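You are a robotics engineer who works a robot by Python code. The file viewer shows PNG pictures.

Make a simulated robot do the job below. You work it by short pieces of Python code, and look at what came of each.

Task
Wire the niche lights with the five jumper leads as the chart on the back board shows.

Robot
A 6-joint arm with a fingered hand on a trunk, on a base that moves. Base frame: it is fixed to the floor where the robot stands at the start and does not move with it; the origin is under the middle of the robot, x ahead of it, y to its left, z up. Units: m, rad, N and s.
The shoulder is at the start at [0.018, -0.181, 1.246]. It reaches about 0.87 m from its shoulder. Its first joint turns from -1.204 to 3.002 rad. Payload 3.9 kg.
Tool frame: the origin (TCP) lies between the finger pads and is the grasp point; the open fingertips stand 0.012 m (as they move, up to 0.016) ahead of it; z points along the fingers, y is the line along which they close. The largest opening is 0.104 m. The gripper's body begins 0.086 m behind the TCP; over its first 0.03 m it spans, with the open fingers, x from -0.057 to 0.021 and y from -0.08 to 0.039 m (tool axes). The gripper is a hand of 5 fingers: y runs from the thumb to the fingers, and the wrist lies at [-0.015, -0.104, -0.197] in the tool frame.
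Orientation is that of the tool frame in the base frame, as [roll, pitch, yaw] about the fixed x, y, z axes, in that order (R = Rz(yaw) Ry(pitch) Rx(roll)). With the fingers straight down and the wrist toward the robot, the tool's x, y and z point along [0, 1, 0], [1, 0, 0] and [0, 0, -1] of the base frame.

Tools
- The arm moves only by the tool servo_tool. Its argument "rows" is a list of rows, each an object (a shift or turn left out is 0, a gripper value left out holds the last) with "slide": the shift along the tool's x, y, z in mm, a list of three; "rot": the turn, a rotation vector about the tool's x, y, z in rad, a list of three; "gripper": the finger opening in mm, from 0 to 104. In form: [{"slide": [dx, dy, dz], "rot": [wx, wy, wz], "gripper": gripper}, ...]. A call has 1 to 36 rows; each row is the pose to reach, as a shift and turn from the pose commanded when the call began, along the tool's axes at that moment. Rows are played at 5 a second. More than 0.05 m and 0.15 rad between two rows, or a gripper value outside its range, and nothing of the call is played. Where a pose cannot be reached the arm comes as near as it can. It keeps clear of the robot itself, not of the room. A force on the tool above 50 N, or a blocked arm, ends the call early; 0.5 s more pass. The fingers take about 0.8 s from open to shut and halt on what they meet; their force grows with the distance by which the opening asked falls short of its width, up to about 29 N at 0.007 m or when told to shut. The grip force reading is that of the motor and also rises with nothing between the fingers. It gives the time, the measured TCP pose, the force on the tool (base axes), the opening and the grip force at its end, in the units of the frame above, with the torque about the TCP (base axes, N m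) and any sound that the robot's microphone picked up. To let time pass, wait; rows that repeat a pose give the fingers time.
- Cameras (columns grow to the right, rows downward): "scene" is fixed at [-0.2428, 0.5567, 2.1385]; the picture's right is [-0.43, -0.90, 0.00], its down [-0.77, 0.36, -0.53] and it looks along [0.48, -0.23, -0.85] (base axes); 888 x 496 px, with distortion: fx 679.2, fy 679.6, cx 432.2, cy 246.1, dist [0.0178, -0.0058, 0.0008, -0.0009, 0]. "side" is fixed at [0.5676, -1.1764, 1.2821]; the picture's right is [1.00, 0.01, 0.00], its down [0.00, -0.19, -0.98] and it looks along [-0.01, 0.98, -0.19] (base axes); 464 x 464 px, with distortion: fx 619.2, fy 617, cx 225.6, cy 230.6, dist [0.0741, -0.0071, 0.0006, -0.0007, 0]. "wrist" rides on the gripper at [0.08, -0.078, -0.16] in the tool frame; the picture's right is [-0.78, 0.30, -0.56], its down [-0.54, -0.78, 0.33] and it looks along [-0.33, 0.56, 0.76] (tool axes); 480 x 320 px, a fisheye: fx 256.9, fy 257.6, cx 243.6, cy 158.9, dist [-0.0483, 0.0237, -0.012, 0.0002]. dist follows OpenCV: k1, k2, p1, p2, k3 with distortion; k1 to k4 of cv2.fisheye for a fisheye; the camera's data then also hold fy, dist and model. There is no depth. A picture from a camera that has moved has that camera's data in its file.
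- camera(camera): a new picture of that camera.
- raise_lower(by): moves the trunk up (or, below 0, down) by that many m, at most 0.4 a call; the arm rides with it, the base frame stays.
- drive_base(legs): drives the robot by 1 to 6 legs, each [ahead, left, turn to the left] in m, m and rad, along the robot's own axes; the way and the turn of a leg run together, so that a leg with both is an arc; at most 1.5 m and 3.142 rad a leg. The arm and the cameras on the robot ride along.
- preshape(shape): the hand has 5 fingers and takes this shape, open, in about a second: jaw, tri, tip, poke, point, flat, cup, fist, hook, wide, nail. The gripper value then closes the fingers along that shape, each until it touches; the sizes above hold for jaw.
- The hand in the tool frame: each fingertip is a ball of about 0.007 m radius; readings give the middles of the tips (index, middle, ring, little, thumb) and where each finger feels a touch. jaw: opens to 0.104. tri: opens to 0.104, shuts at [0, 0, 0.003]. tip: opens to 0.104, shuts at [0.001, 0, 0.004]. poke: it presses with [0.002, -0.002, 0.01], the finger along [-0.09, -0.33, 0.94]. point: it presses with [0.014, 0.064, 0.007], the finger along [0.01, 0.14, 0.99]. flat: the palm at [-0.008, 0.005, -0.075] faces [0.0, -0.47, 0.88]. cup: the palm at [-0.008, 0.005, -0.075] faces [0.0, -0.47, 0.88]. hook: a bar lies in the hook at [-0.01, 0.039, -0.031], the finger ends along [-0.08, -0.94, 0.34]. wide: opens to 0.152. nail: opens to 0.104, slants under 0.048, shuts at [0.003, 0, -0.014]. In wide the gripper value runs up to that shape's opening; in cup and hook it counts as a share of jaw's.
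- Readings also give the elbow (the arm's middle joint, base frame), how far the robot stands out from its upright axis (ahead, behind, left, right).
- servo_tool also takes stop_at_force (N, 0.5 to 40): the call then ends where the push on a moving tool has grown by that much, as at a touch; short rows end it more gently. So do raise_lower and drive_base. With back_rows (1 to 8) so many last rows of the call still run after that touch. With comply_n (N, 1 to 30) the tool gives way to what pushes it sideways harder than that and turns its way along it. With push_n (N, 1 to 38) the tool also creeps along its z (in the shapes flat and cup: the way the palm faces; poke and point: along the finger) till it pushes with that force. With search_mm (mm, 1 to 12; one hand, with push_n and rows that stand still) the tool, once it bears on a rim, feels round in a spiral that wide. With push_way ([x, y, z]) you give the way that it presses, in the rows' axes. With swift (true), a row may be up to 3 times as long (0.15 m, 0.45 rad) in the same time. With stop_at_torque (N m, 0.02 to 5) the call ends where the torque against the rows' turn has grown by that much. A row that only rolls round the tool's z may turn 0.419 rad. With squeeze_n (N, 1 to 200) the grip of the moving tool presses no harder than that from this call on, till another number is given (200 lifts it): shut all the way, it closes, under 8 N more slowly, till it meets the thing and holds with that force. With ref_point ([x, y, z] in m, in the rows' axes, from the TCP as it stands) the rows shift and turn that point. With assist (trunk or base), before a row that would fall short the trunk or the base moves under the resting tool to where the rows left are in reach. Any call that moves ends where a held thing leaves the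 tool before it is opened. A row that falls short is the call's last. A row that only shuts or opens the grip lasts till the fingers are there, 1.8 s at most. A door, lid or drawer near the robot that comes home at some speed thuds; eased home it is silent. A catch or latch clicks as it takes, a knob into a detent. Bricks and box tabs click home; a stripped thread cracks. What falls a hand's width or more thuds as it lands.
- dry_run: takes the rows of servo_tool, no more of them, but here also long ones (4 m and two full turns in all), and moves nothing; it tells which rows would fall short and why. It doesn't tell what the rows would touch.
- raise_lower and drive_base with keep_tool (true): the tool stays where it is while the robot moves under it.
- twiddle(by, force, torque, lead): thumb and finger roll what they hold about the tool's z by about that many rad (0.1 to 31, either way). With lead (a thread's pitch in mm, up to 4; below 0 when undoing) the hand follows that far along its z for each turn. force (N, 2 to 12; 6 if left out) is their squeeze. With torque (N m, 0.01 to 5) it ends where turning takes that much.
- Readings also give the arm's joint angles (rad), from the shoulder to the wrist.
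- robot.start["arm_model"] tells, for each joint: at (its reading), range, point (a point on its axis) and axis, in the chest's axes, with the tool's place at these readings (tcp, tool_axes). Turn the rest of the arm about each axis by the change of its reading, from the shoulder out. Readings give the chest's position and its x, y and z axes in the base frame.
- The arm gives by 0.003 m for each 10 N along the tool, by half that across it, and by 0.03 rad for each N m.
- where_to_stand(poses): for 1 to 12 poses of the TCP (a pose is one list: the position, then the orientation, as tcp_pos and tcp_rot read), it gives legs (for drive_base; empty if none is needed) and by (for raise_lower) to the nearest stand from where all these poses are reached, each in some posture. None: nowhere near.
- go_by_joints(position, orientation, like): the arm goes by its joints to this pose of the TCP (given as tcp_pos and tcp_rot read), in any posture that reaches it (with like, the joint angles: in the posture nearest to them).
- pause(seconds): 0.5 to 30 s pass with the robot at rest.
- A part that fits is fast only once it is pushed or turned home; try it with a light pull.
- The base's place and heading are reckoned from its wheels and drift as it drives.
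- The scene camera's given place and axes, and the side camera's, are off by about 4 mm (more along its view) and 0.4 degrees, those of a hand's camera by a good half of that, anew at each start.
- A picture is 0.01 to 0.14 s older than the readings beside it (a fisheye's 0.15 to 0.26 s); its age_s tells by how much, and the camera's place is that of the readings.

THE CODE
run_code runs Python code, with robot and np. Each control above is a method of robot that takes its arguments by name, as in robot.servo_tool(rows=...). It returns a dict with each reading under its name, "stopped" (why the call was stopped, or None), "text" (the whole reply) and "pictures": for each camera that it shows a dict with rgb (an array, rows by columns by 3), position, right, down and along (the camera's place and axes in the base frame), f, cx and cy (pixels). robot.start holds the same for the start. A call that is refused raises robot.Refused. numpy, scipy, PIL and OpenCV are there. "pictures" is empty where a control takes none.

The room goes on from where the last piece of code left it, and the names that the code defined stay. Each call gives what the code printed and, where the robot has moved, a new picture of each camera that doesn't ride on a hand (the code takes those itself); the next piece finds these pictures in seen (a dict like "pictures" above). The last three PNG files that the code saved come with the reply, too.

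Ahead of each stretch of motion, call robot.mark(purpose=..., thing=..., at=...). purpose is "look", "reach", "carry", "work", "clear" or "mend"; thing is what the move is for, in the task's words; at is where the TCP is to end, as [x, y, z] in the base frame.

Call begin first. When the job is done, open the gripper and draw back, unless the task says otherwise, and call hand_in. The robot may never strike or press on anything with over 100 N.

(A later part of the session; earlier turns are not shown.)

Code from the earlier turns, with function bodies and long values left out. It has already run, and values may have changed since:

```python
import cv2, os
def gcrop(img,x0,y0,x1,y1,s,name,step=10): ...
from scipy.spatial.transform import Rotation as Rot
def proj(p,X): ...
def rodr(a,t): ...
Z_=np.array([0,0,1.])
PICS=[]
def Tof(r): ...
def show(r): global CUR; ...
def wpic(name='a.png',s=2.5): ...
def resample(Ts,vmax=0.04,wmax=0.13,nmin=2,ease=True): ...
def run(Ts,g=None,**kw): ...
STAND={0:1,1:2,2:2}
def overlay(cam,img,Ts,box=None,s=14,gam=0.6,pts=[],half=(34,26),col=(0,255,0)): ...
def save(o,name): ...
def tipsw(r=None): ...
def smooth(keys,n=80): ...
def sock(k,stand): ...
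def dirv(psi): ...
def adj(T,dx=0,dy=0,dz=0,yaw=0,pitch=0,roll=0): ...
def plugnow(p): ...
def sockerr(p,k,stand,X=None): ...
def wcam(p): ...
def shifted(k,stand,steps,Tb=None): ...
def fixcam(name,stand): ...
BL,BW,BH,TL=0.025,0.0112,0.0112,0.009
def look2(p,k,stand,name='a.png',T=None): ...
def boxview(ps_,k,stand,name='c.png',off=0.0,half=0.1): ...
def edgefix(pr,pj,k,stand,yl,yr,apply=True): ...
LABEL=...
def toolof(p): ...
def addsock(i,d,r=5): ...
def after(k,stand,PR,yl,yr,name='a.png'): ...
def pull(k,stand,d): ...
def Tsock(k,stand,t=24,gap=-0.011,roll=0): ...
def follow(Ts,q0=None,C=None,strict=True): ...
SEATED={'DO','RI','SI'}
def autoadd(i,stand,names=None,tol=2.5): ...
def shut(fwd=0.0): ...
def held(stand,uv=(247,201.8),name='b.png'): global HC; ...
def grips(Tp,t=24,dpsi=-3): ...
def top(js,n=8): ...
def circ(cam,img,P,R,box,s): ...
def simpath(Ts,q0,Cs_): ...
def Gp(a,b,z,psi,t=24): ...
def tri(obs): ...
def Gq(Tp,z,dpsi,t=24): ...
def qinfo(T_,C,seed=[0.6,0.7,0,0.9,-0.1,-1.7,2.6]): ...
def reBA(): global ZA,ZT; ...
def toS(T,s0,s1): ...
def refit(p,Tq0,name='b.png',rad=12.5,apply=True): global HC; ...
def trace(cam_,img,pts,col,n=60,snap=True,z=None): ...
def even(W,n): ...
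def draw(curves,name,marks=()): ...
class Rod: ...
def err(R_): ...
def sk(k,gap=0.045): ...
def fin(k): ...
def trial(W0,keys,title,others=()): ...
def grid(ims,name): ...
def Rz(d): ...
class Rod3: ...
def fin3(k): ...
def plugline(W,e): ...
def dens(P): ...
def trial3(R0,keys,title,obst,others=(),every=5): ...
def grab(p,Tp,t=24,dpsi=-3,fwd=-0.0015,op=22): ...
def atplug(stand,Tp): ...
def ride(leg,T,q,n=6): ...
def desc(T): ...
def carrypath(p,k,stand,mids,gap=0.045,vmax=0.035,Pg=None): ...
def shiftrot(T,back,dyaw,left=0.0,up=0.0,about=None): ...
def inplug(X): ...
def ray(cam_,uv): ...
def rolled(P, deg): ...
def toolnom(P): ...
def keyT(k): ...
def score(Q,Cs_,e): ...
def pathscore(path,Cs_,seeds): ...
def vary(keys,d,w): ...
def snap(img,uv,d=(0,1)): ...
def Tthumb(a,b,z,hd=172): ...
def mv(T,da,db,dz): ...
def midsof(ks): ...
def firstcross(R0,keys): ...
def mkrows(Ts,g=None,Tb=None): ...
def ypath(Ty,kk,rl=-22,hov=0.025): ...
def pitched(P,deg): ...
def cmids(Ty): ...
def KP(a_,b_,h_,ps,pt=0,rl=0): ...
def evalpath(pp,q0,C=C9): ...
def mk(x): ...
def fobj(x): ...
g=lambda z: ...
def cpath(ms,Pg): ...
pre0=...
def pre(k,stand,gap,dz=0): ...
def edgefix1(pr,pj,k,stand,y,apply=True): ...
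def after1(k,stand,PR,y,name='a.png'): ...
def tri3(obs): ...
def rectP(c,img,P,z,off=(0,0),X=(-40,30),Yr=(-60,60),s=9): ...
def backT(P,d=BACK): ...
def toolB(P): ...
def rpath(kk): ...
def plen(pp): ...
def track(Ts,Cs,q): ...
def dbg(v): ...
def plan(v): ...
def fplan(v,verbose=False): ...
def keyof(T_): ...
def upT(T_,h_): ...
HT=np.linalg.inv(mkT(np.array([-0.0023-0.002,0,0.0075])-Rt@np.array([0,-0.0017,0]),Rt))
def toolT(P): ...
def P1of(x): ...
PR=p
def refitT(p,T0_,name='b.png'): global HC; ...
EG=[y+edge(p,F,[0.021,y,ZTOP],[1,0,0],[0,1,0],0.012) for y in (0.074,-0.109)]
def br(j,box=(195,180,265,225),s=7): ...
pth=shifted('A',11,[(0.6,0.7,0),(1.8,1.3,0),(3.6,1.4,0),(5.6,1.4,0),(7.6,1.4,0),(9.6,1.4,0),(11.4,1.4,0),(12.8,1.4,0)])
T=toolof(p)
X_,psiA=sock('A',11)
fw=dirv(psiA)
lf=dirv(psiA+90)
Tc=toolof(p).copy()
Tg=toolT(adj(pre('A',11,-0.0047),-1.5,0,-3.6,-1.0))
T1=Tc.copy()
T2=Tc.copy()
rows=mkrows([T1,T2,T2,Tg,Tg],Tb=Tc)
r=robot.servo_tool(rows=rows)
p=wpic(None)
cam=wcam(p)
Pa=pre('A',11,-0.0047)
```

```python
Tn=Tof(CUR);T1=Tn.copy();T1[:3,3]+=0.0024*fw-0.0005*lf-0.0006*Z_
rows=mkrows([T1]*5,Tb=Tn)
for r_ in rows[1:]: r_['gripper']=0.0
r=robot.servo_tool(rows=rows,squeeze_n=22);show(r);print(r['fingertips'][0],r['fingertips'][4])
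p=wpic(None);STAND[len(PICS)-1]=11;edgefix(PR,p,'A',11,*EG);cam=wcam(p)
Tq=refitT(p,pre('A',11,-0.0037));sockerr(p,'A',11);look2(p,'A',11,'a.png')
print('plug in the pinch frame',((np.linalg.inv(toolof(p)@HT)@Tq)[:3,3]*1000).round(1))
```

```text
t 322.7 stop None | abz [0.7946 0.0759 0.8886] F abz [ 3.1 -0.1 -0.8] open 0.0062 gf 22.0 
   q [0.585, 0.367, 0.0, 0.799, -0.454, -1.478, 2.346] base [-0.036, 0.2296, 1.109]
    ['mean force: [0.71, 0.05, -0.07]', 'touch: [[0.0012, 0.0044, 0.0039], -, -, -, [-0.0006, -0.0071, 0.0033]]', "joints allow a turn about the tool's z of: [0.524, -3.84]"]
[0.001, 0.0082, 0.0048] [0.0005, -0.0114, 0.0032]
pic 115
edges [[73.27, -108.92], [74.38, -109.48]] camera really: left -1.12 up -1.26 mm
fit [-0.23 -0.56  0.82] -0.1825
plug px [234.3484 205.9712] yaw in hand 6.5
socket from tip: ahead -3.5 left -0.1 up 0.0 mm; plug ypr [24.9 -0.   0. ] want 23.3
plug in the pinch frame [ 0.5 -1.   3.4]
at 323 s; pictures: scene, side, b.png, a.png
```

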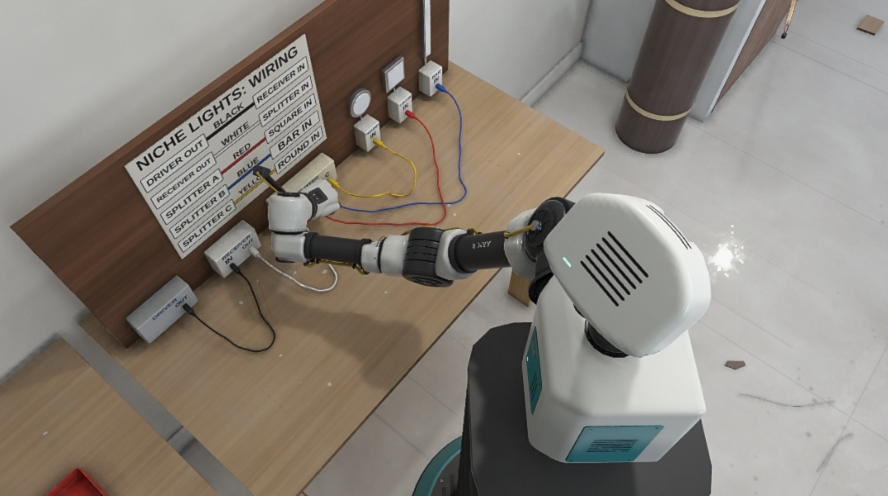

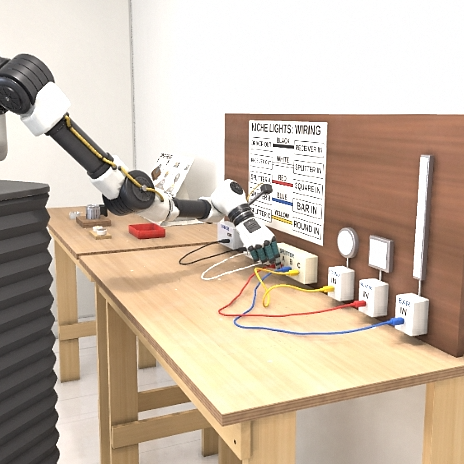

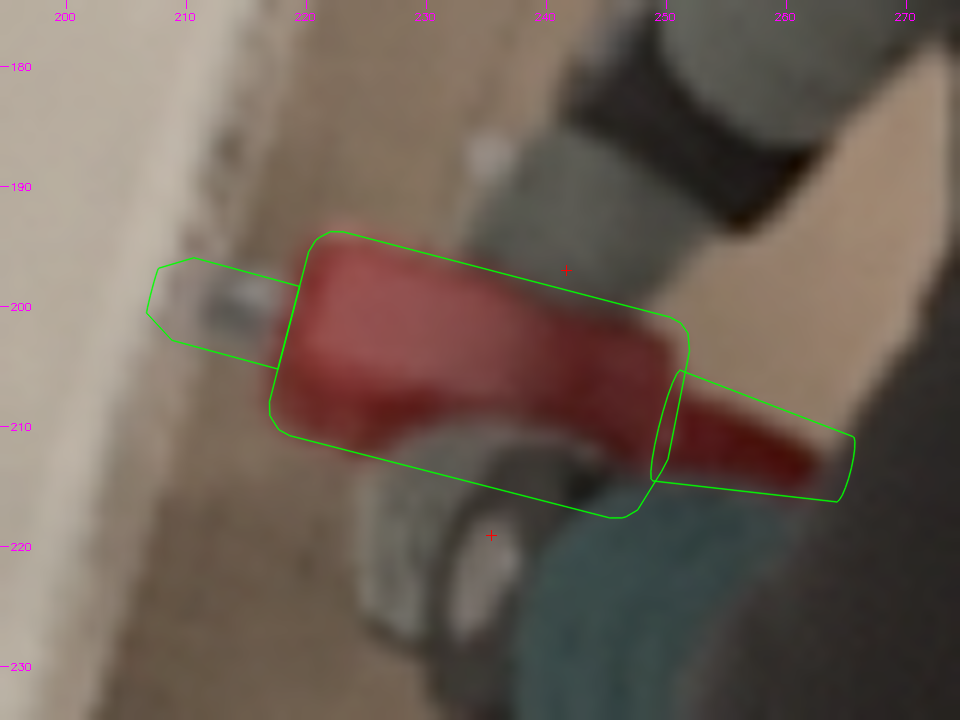

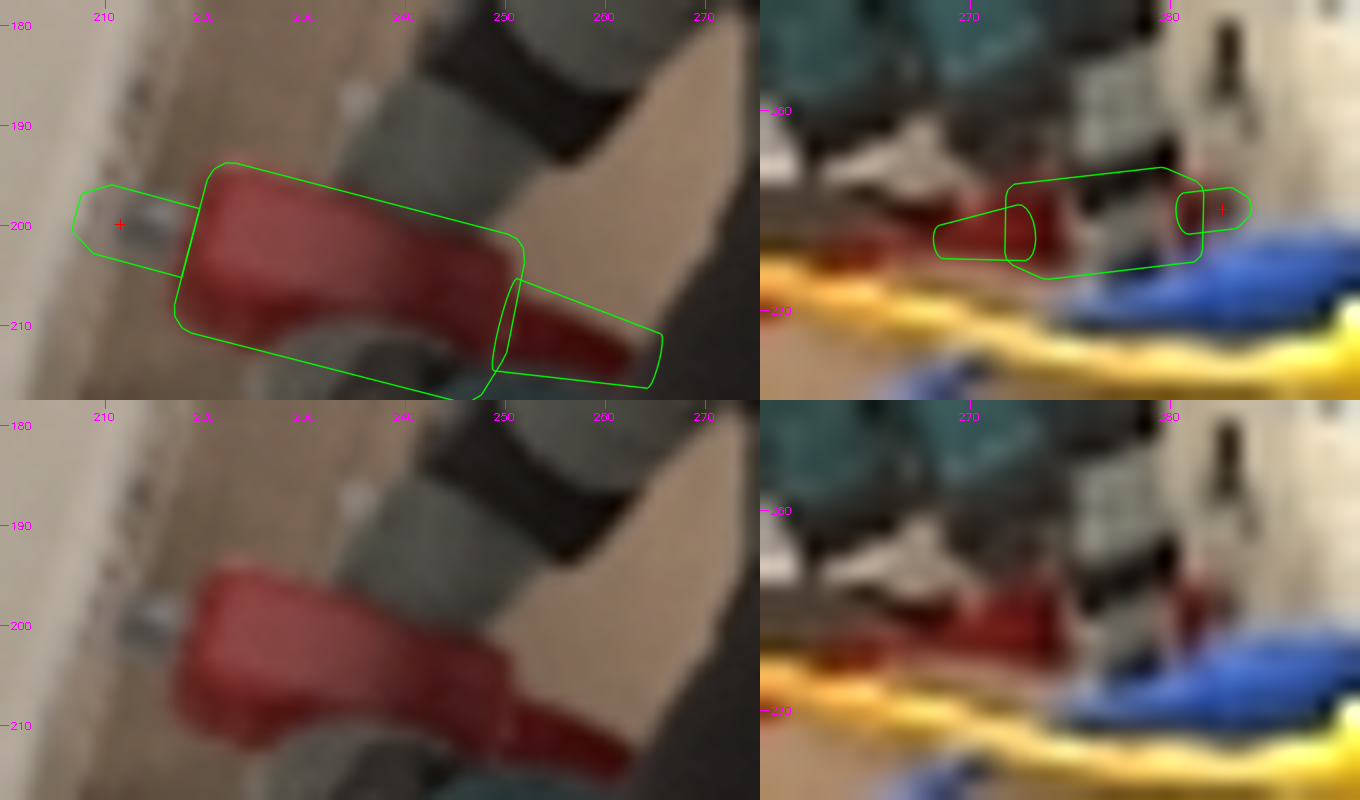

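```python
steps=[(1.5,0.3,0),(3.2,0.7,0),(5,1.1,0),(7,1.3,0),(9,1.5,0),(11,1.6,0),(12.6,1.7,0),(14,1.7,0)]
pth=shifted('A',11,steps)
for j,T_ in enumerate(pth): T_[:3,:3]=rodr(Z_,np.radians(-2.0*min(1,(j+1)/4)))@T_[:3,:3]
robot.mark(purpose="work",thing="second plug of the red lead into "+LABEL['A'],at=[float(x_) for x_ in np.array(CUR['tcp_pos'])+0.008*fw])
r=run(pth,stop_at_force=20,squeeze_n=22);print(r['fingertips'][0],r['fingertips'][4])
p=after('A',11,PR,*EG)
```

```text
t 324.7 stop None | abz [0.8043 0.0767 0.8882] F abz [-12.8  -1.6   1.1] open 0.0068 gf 22.3 
   q [0.677, 0.361, 0.0, 0.635, -0.48, -1.431, 2.381] base [-0.0361, 0.2296, 1.109]
    ['touch: [[-0.0007, 0.006, 0.0039], -, -, -, [-0.0018, -0.0048, 0.0019]]', "joints allow a turn about the tool's z of: [0.349, -3.665]", 'heard: snap']
   end err mm [-4.4 -0.5 -0.4] deg [-0.03 -0.34 -0.31]
[0.0009, 0.0095, 0.0038] [-0.0021, -0.0102, 0.003]
pic 116
edges [[73.27, -108.92], [74.61, -107.99]] camera really: left -1.33 up -0.30 mm
socket from tip: ahead -12.1 left 0.7 up 0.4 mm; plug ypr [23.2 -0.4 -0.2] want 23.3
at 325 s; pictures: scene, side, a.png
```

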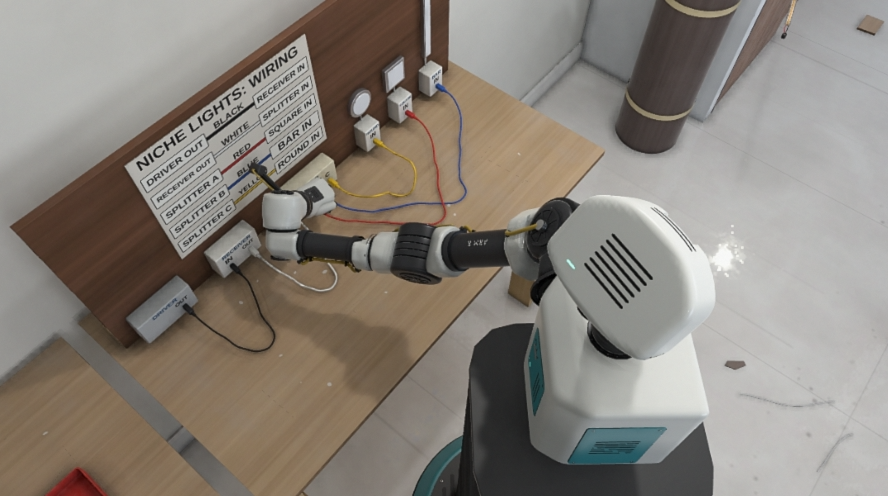

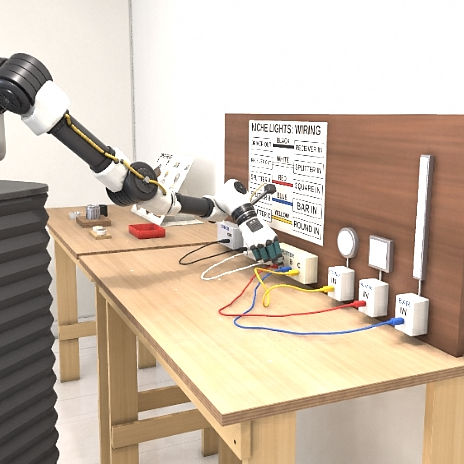

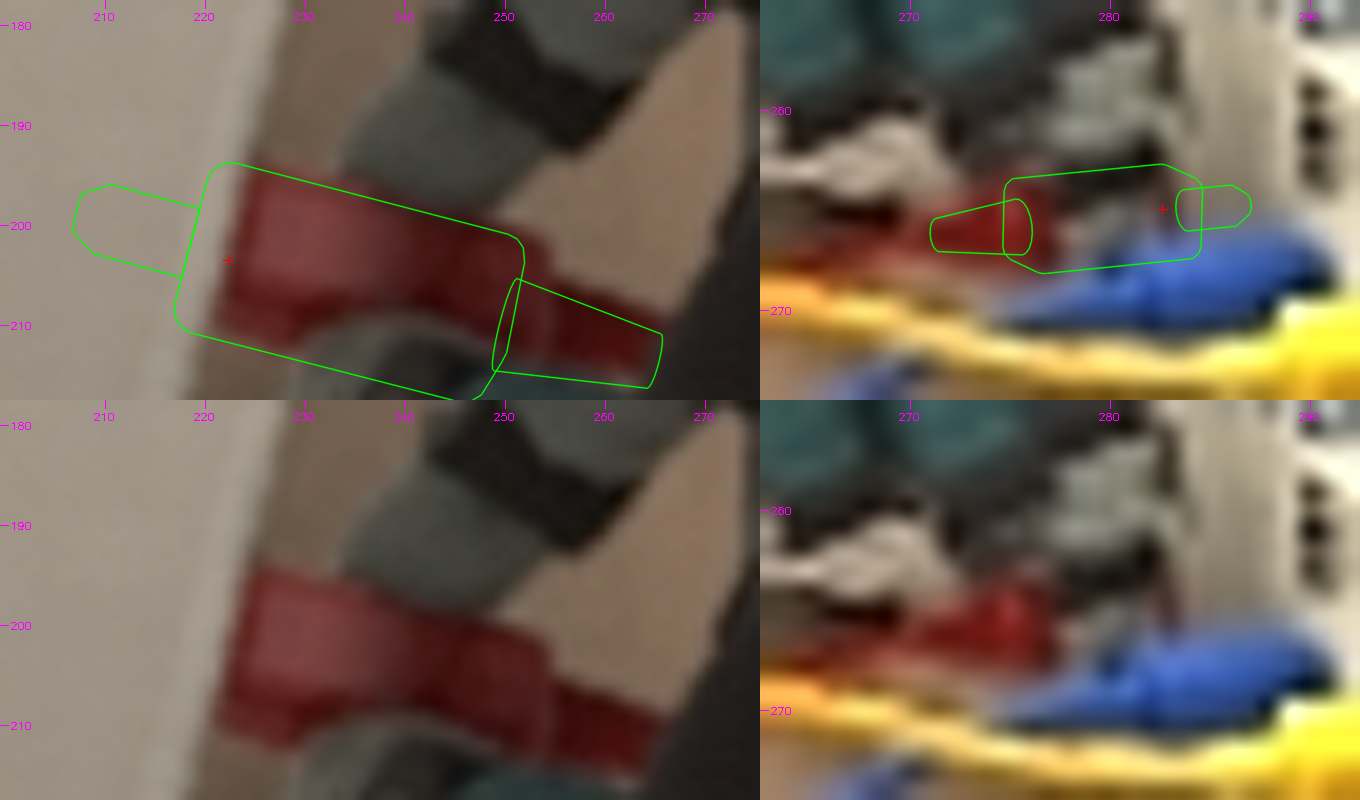

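```python
pth=shifted('A',11,[(-4,-0.4,0),(-7.5,-0.8,0),(-10.0,-1.0,0)])
robot.mark(purpose="work",thing="light pull on the plug in "+LABEL['A'],at=[float(x_) for x_ in np.array(CUR['tcp_pos'])-0.004*fw])
r=run(pth)
p=after('A',11,PR,*EG)
save(cv2.resize(p['rgb'],None,fx=2.5,fy=2.5,interpolation=cv2.INTER_CUBIC),'b.png')
```

```text
t 325.5 stop None | abz [0.8002 0.0779 0.8879] F abz [-0.  -0.3 -0.1] open 0.0067 gf 22.5 
   q [0.632, 0.361, 0.0, 0.717, -0.469, -1.461, 2.375] base [-0.0358, 0.2297, 1.109]
    ['touch: [[0.0012, 0.0061, 0.0045], -, -, -, [0.0001, -0.0051, 0.0012]]', "joints allow a turn about the tool's z of: [0.349, -3.84]"]
   end err mm [ 6.   1.9 -0.3] deg [ 0.3   0.4  -0.16]
pic 117
edges [[73.27, -108.92], [75.52, -106.96]] camera really: left -2.22 up -0.19 mm
socket from tip: ahead -8.0 left 0.1 up 0.1 mm; plug ypr [23.4  0.1 -0. ] want 23.3
at 326 s; pictures: scene, side, a.png, b.png
```

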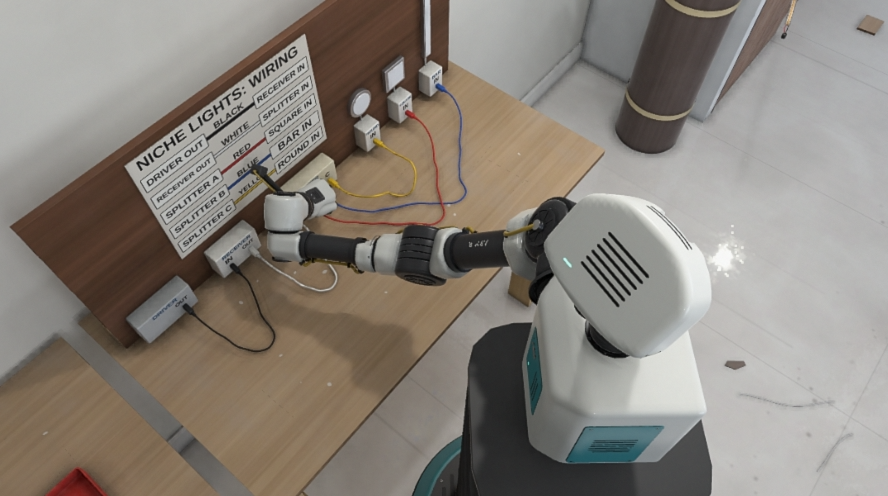

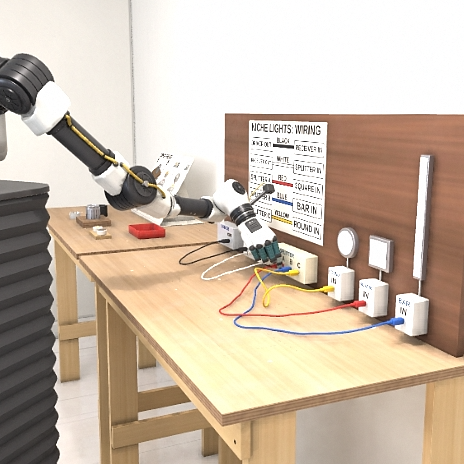

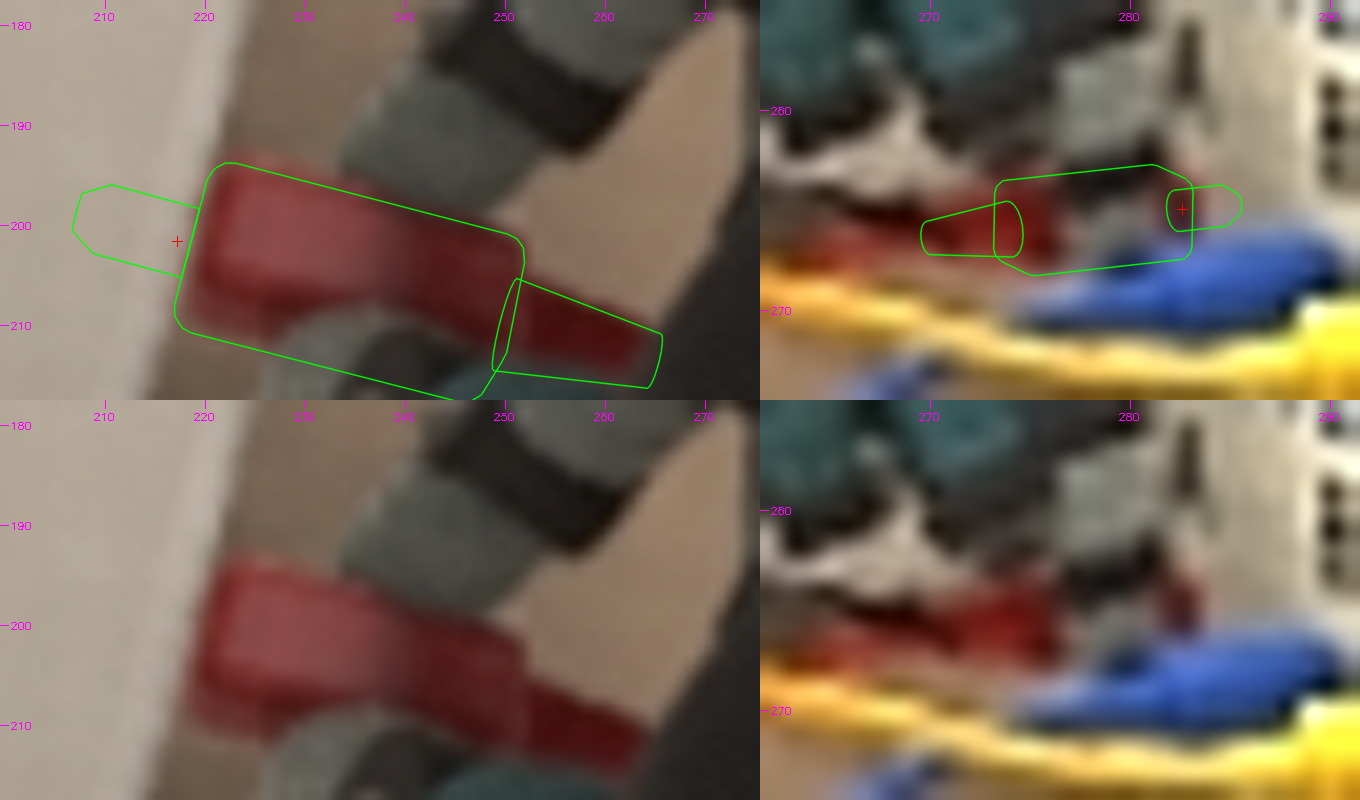

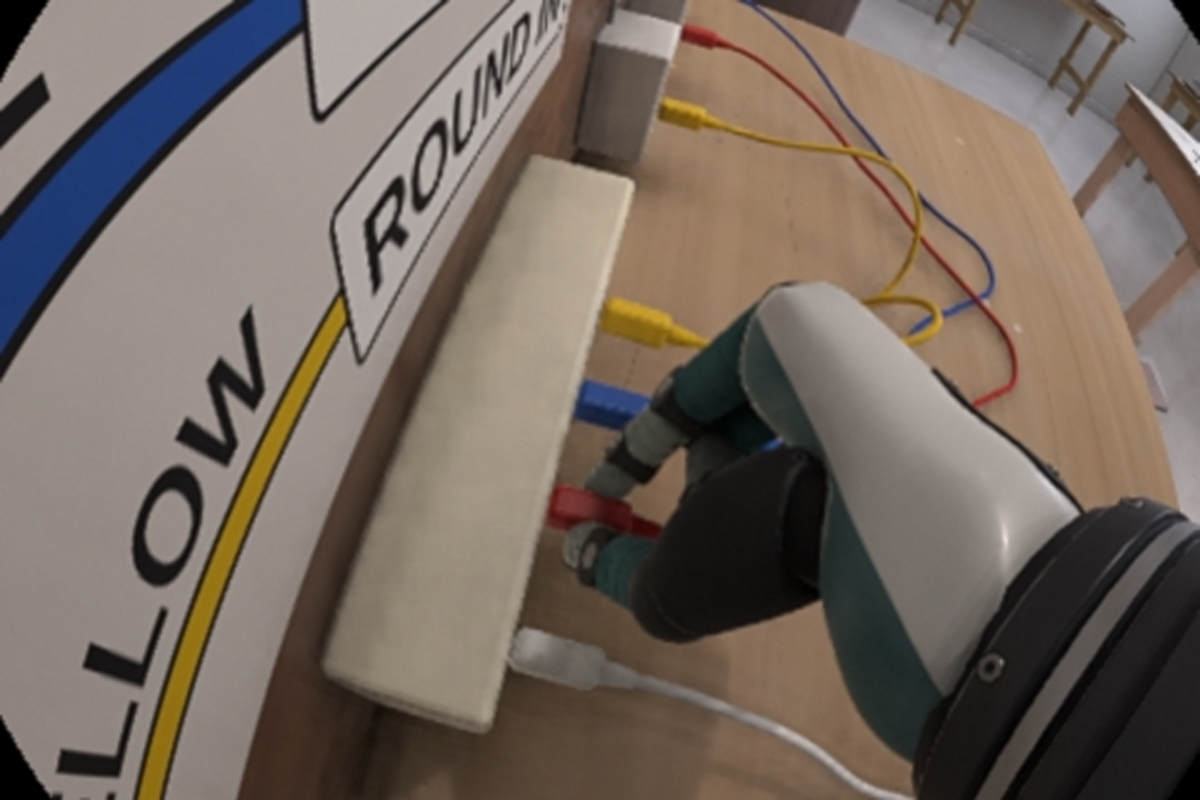

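```python
r=run(shifted('A',11,[(-1.3,0,0),(-2.3,0,0)]))
p=after('A',11,PR,*EG)
boxview([PICS[116],PICS[117],p],'A',11,half=0.07,off=0.0)
```

```text
t 326.3 stop None | abz [0.7997 0.0787 0.8886] F abz [ 5.5 -0.3 -0.1] open 0.0066 gf 21.9 
   q [0.621, 0.361, 0.0, 0.738, -0.466, -1.471, 2.375] base [-0.036, 0.2297, 1.109]
    ['touch: [[0.0014, 0.0056, 0.0036], -, -, -, [0.0007, -0.0058, 0.003]]', "joints allow a turn about the tool's z of: [0.524, -3.84]"]
   end err mm [1.8 0.7 0.7] deg [0.02 0.12 0.21]
pic 118
edges [[73.27, -108.92], [75.55, -107.99]] camera really: left -2.27 up -1.00 mm
socket from tip: ahead -7.6 left -0.5 up 0.3 mm; plug ypr [23.3  0.1  0.1] want 23.3
at 326 s; pictures: scene, side, a.png, c.png
```

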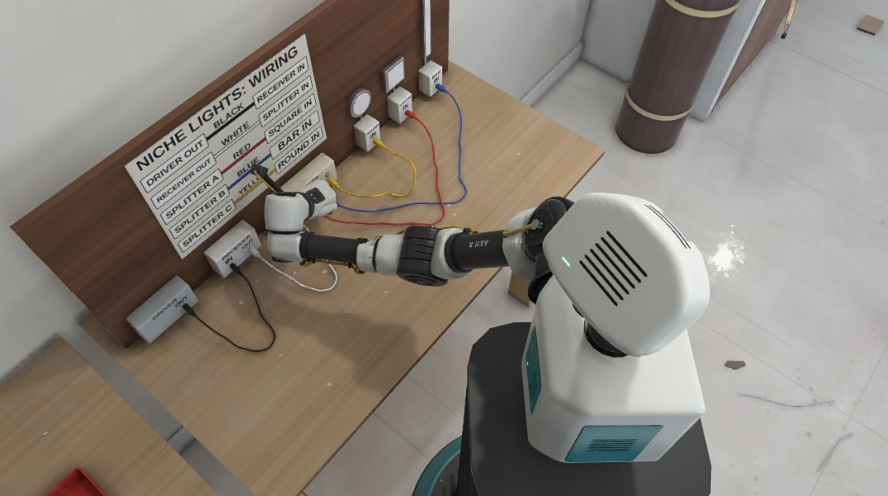

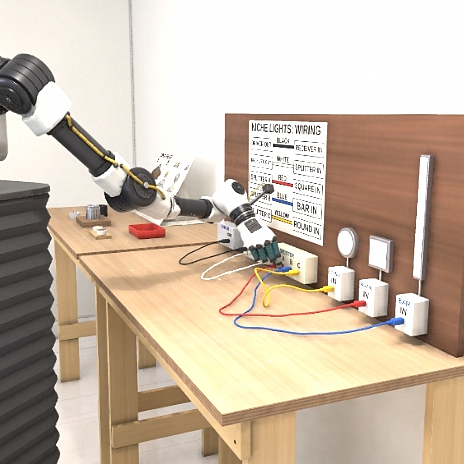

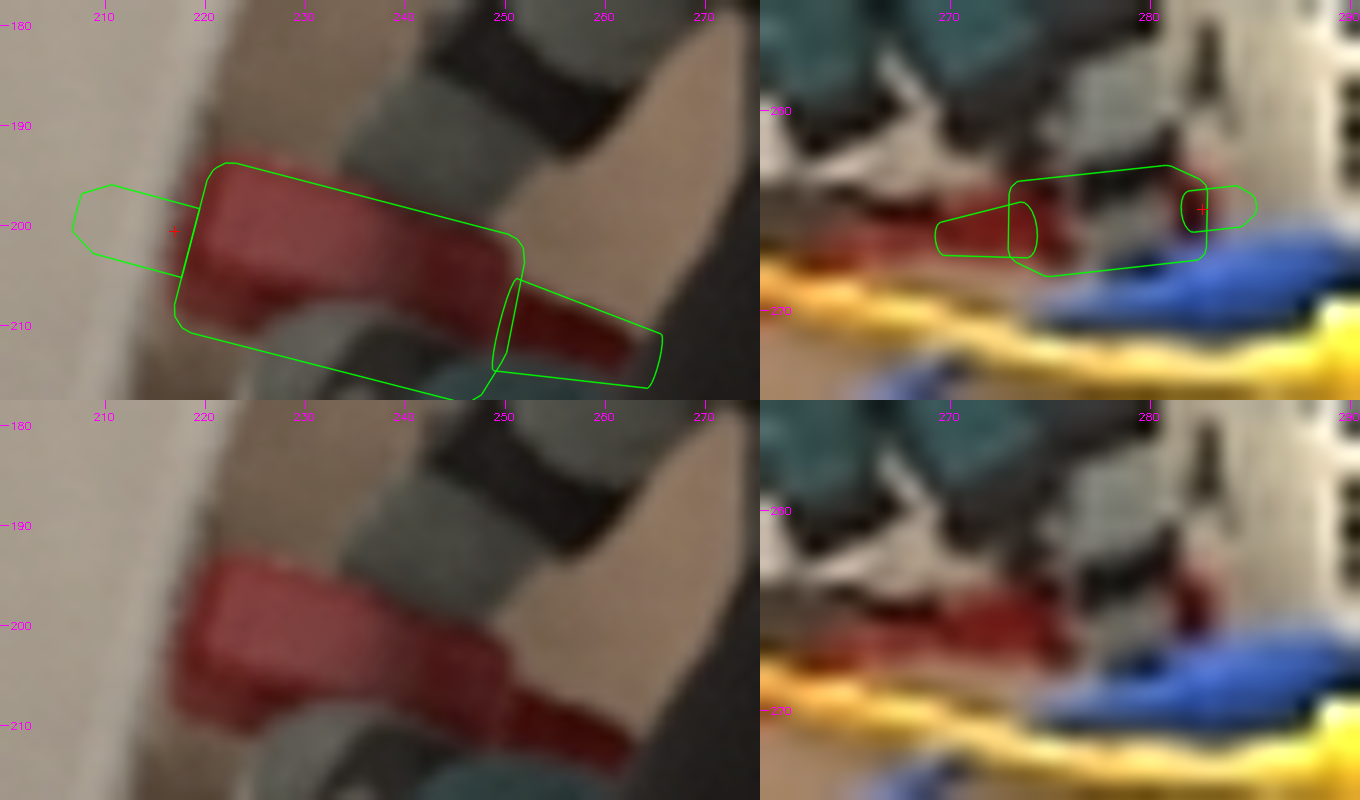

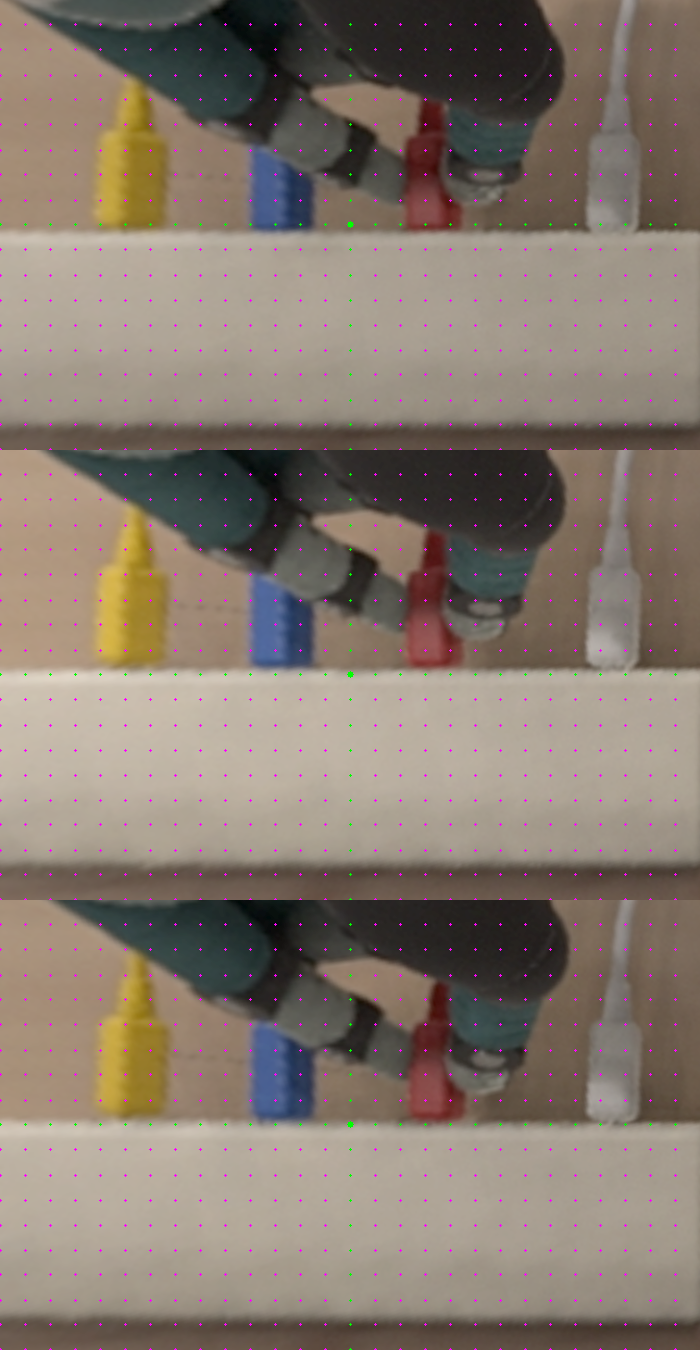

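```python
SEATED.add('A')
Tn=Tof(CUR);k0=Tn.copy();k0[:3,3]+=0.013*Z_-0.007*fw;k1=Tn.copy();k1[:3,3]+=0.04*Z_-0.025*fw
Te=toolT(KP(0.665,0.055,0.17,18))
path=[k0]+resample(smooth([k0,k1,Te]),vmax=0.035);Q_=follow(path)
rows=mkrows([Tn,Tn]+path)
for j,r_ in enumerate(rows): r_['gripper']=20.0 if j<6 else 70.0
d=robot.dry_run(rows=rows);assert 'every row' in d['text'],d['text']
robot.mark(purpose="clear",thing="second plug of the red lead, seated in SPLITTER A",at=[float(x_) for x_ in Te[:3,3]])
r=robot.servo_tool(rows=rows,squeeze_n=14);show(r)
p=wpic(None);STAND[len(PICS)-1]=11
save(cv2.resize(p['rgb'],None,fx=2.5,fy=2.5,interpolation=cv2.INTER_CUBIC),'b.png')
```

```text
follow: n 8 err 0.0 margin 0.07 cond 0.05 self 0.061 room 0.096 maxstep 0.23 q_end [-0.07  0.72  0.    2.03 -0.04 -1.93  2.19]
t 330.4 stop None | abz [0.6586 0.0518 1.0172] F abz [0.2 0.6 1.3] open 0.0695 gf 0.1 
   q [-0.052, 0.698, 0.0, 2.032, -0.061, -1.953, 2.176] base [-0.036, 0.2296, 1.109]
    ["joints allow a turn about the tool's z of: [0.0, -0.524]"]
pic 119
at 330 s; pictures: scene, side, b.png
```

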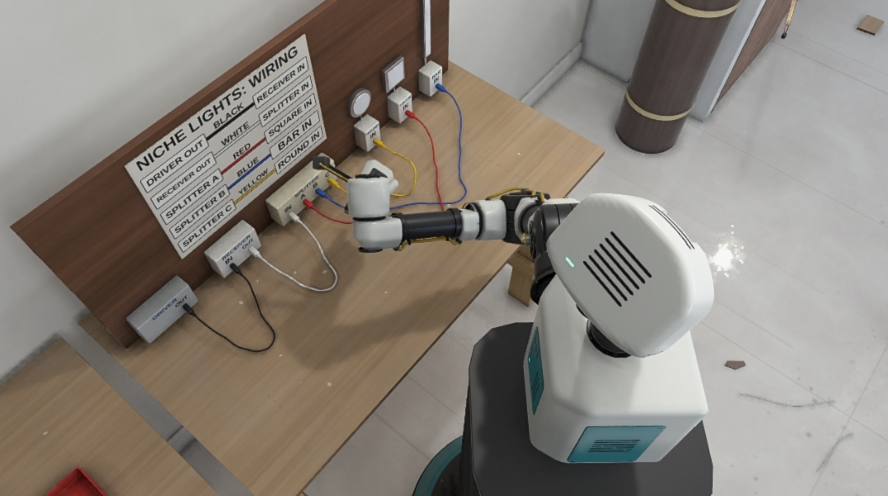

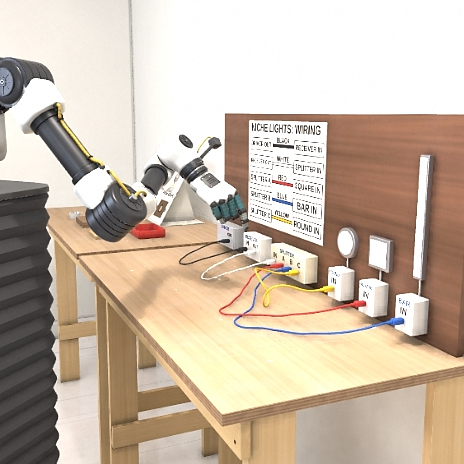

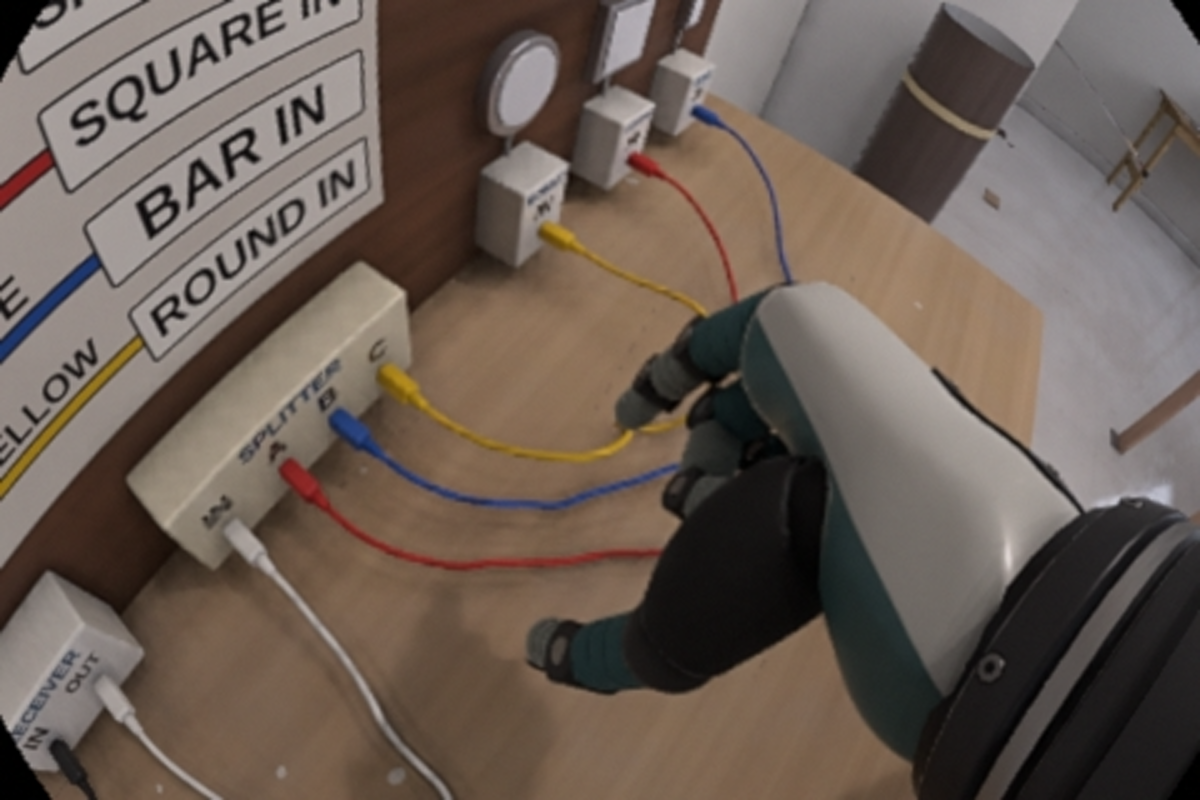

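```python
sc=np.mean([robot.camera(camera='scene')['pictures']['scene']['rgb'].astype(float) for _ in range(3)],0).astype(np.uint8)
cs=fixcam('scene',11);cam=wcam(p);tiles=[];tiles2=[]
for k_ in ('DO','RI','RO','SI','A','B','C','ROUND','SQUARE','BAR'):
    P_=pre0(k_,11,-TL)
    u=proj(cs,P_[:3,3]).astype(int);o=overlay(cs,sc,[P_],(u[0]-13,u[1]-13,u[0]+13,u[1]+13),11,gam=0.9);cv2.putText(o,k_,(30,275),0,0.8,(0,255,255),2);tiles.append(o)
    u=proj(cam,P_[:3,3]).astype(int);u=np.clip(u,[20,20],[459,299]);o=gcrop((255*(p['rgb']/255.)**0.75).astype(np.uint8),u[0]-20,u[1]-20,u[0]+20,u[1]+20,7,None);cv2.putText(o,k_,(30,270),0,0.8,(0,255,255),2);tiles2.append(o)
save(np.vstack([np.hstack(tiles[:5]),np.hstack(tiles[5:])]),'a.png')
save(np.vstack([np.hstack(tiles2[:5]),np.hstack(tiles2[5:])]),'b.png')
save(np.vstack([robot.start['pictures']['scene']['rgb'],sc]),'c.png')
```

```text
at 330 s; pictures: a.png, b.png, c.png
```

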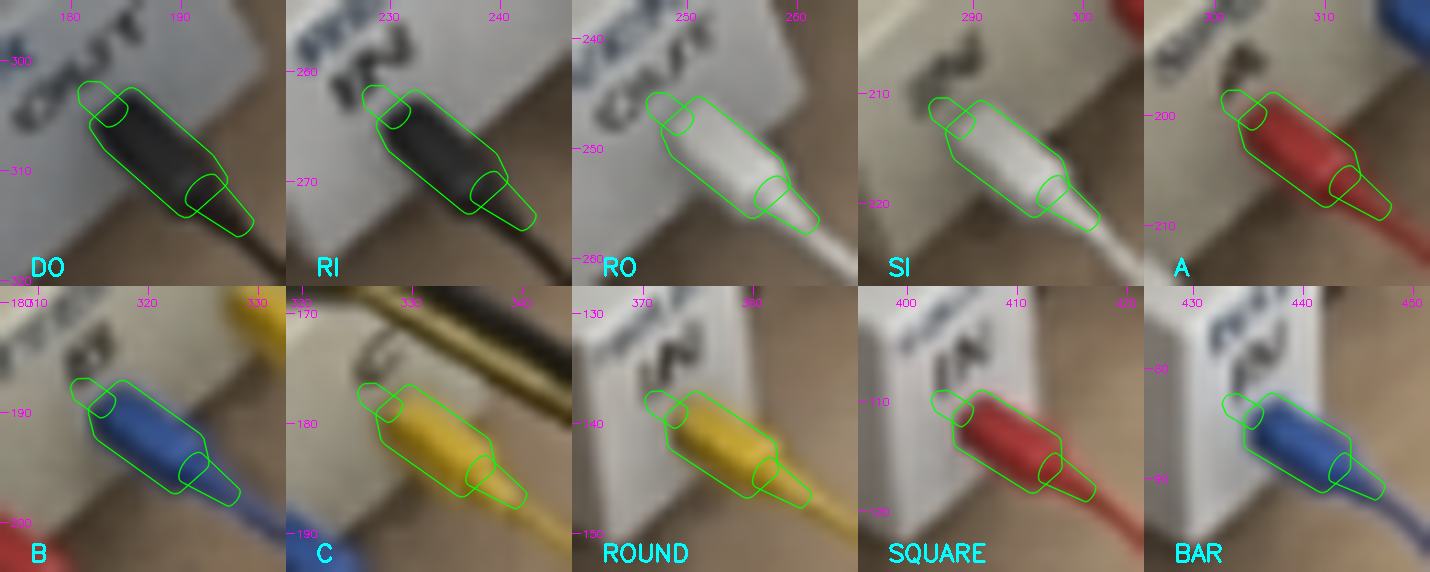

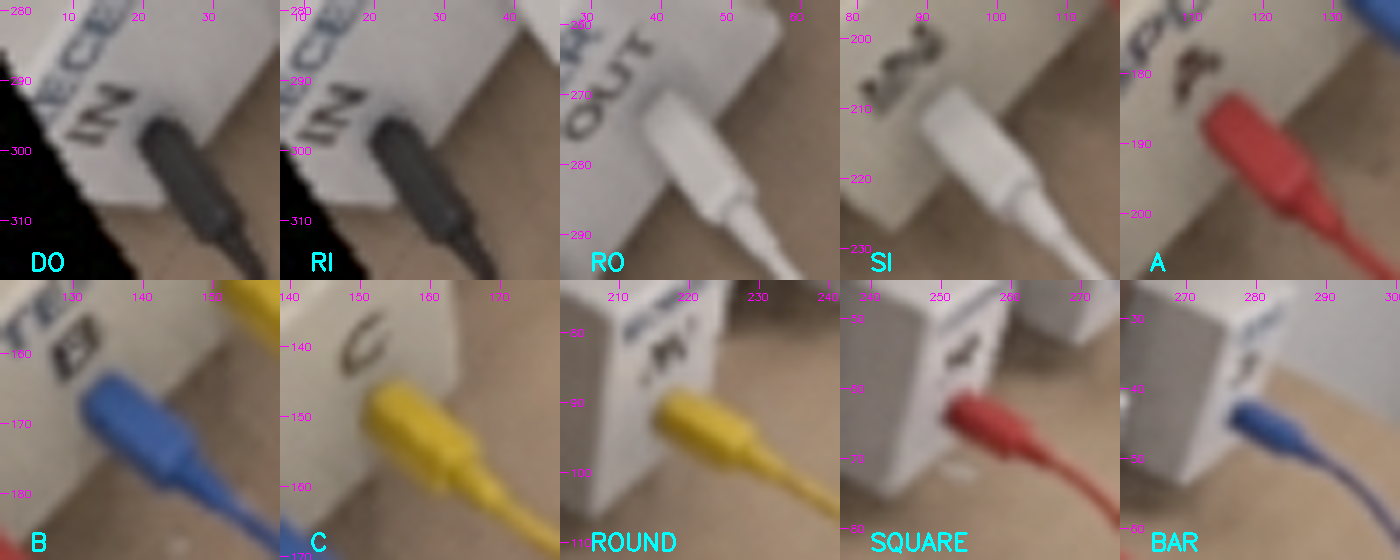

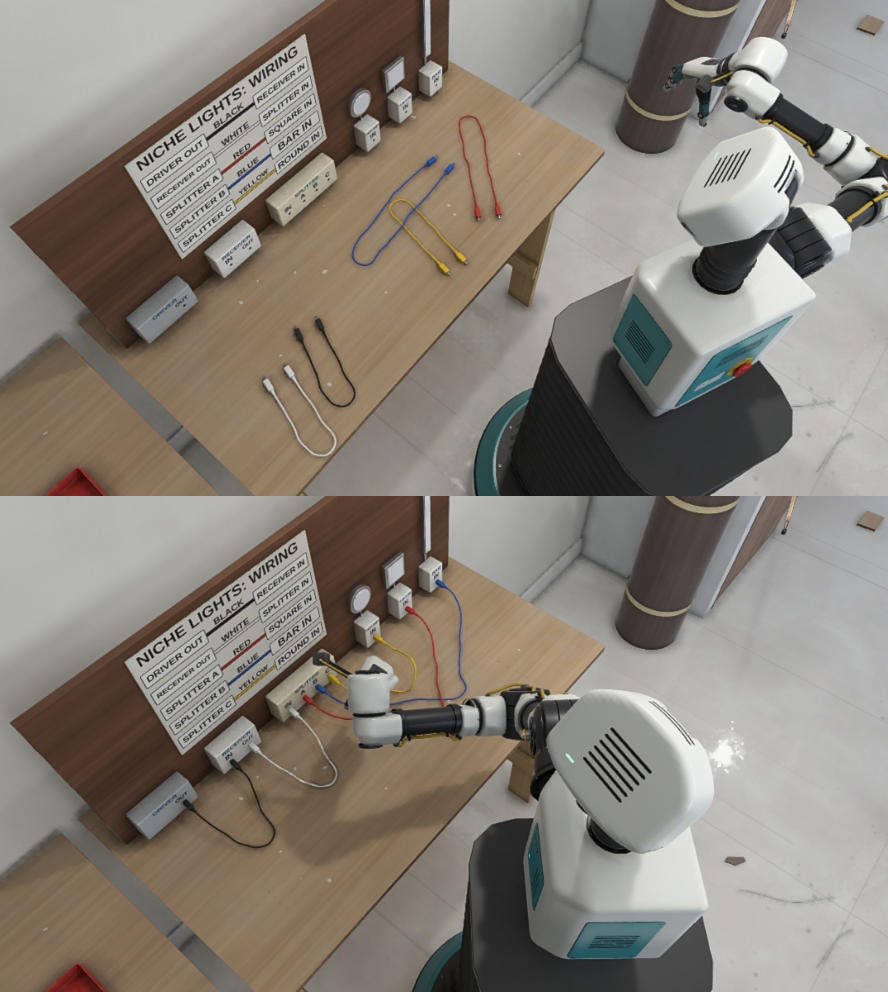

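Request:
hand_in()

```text
Handed in.
```

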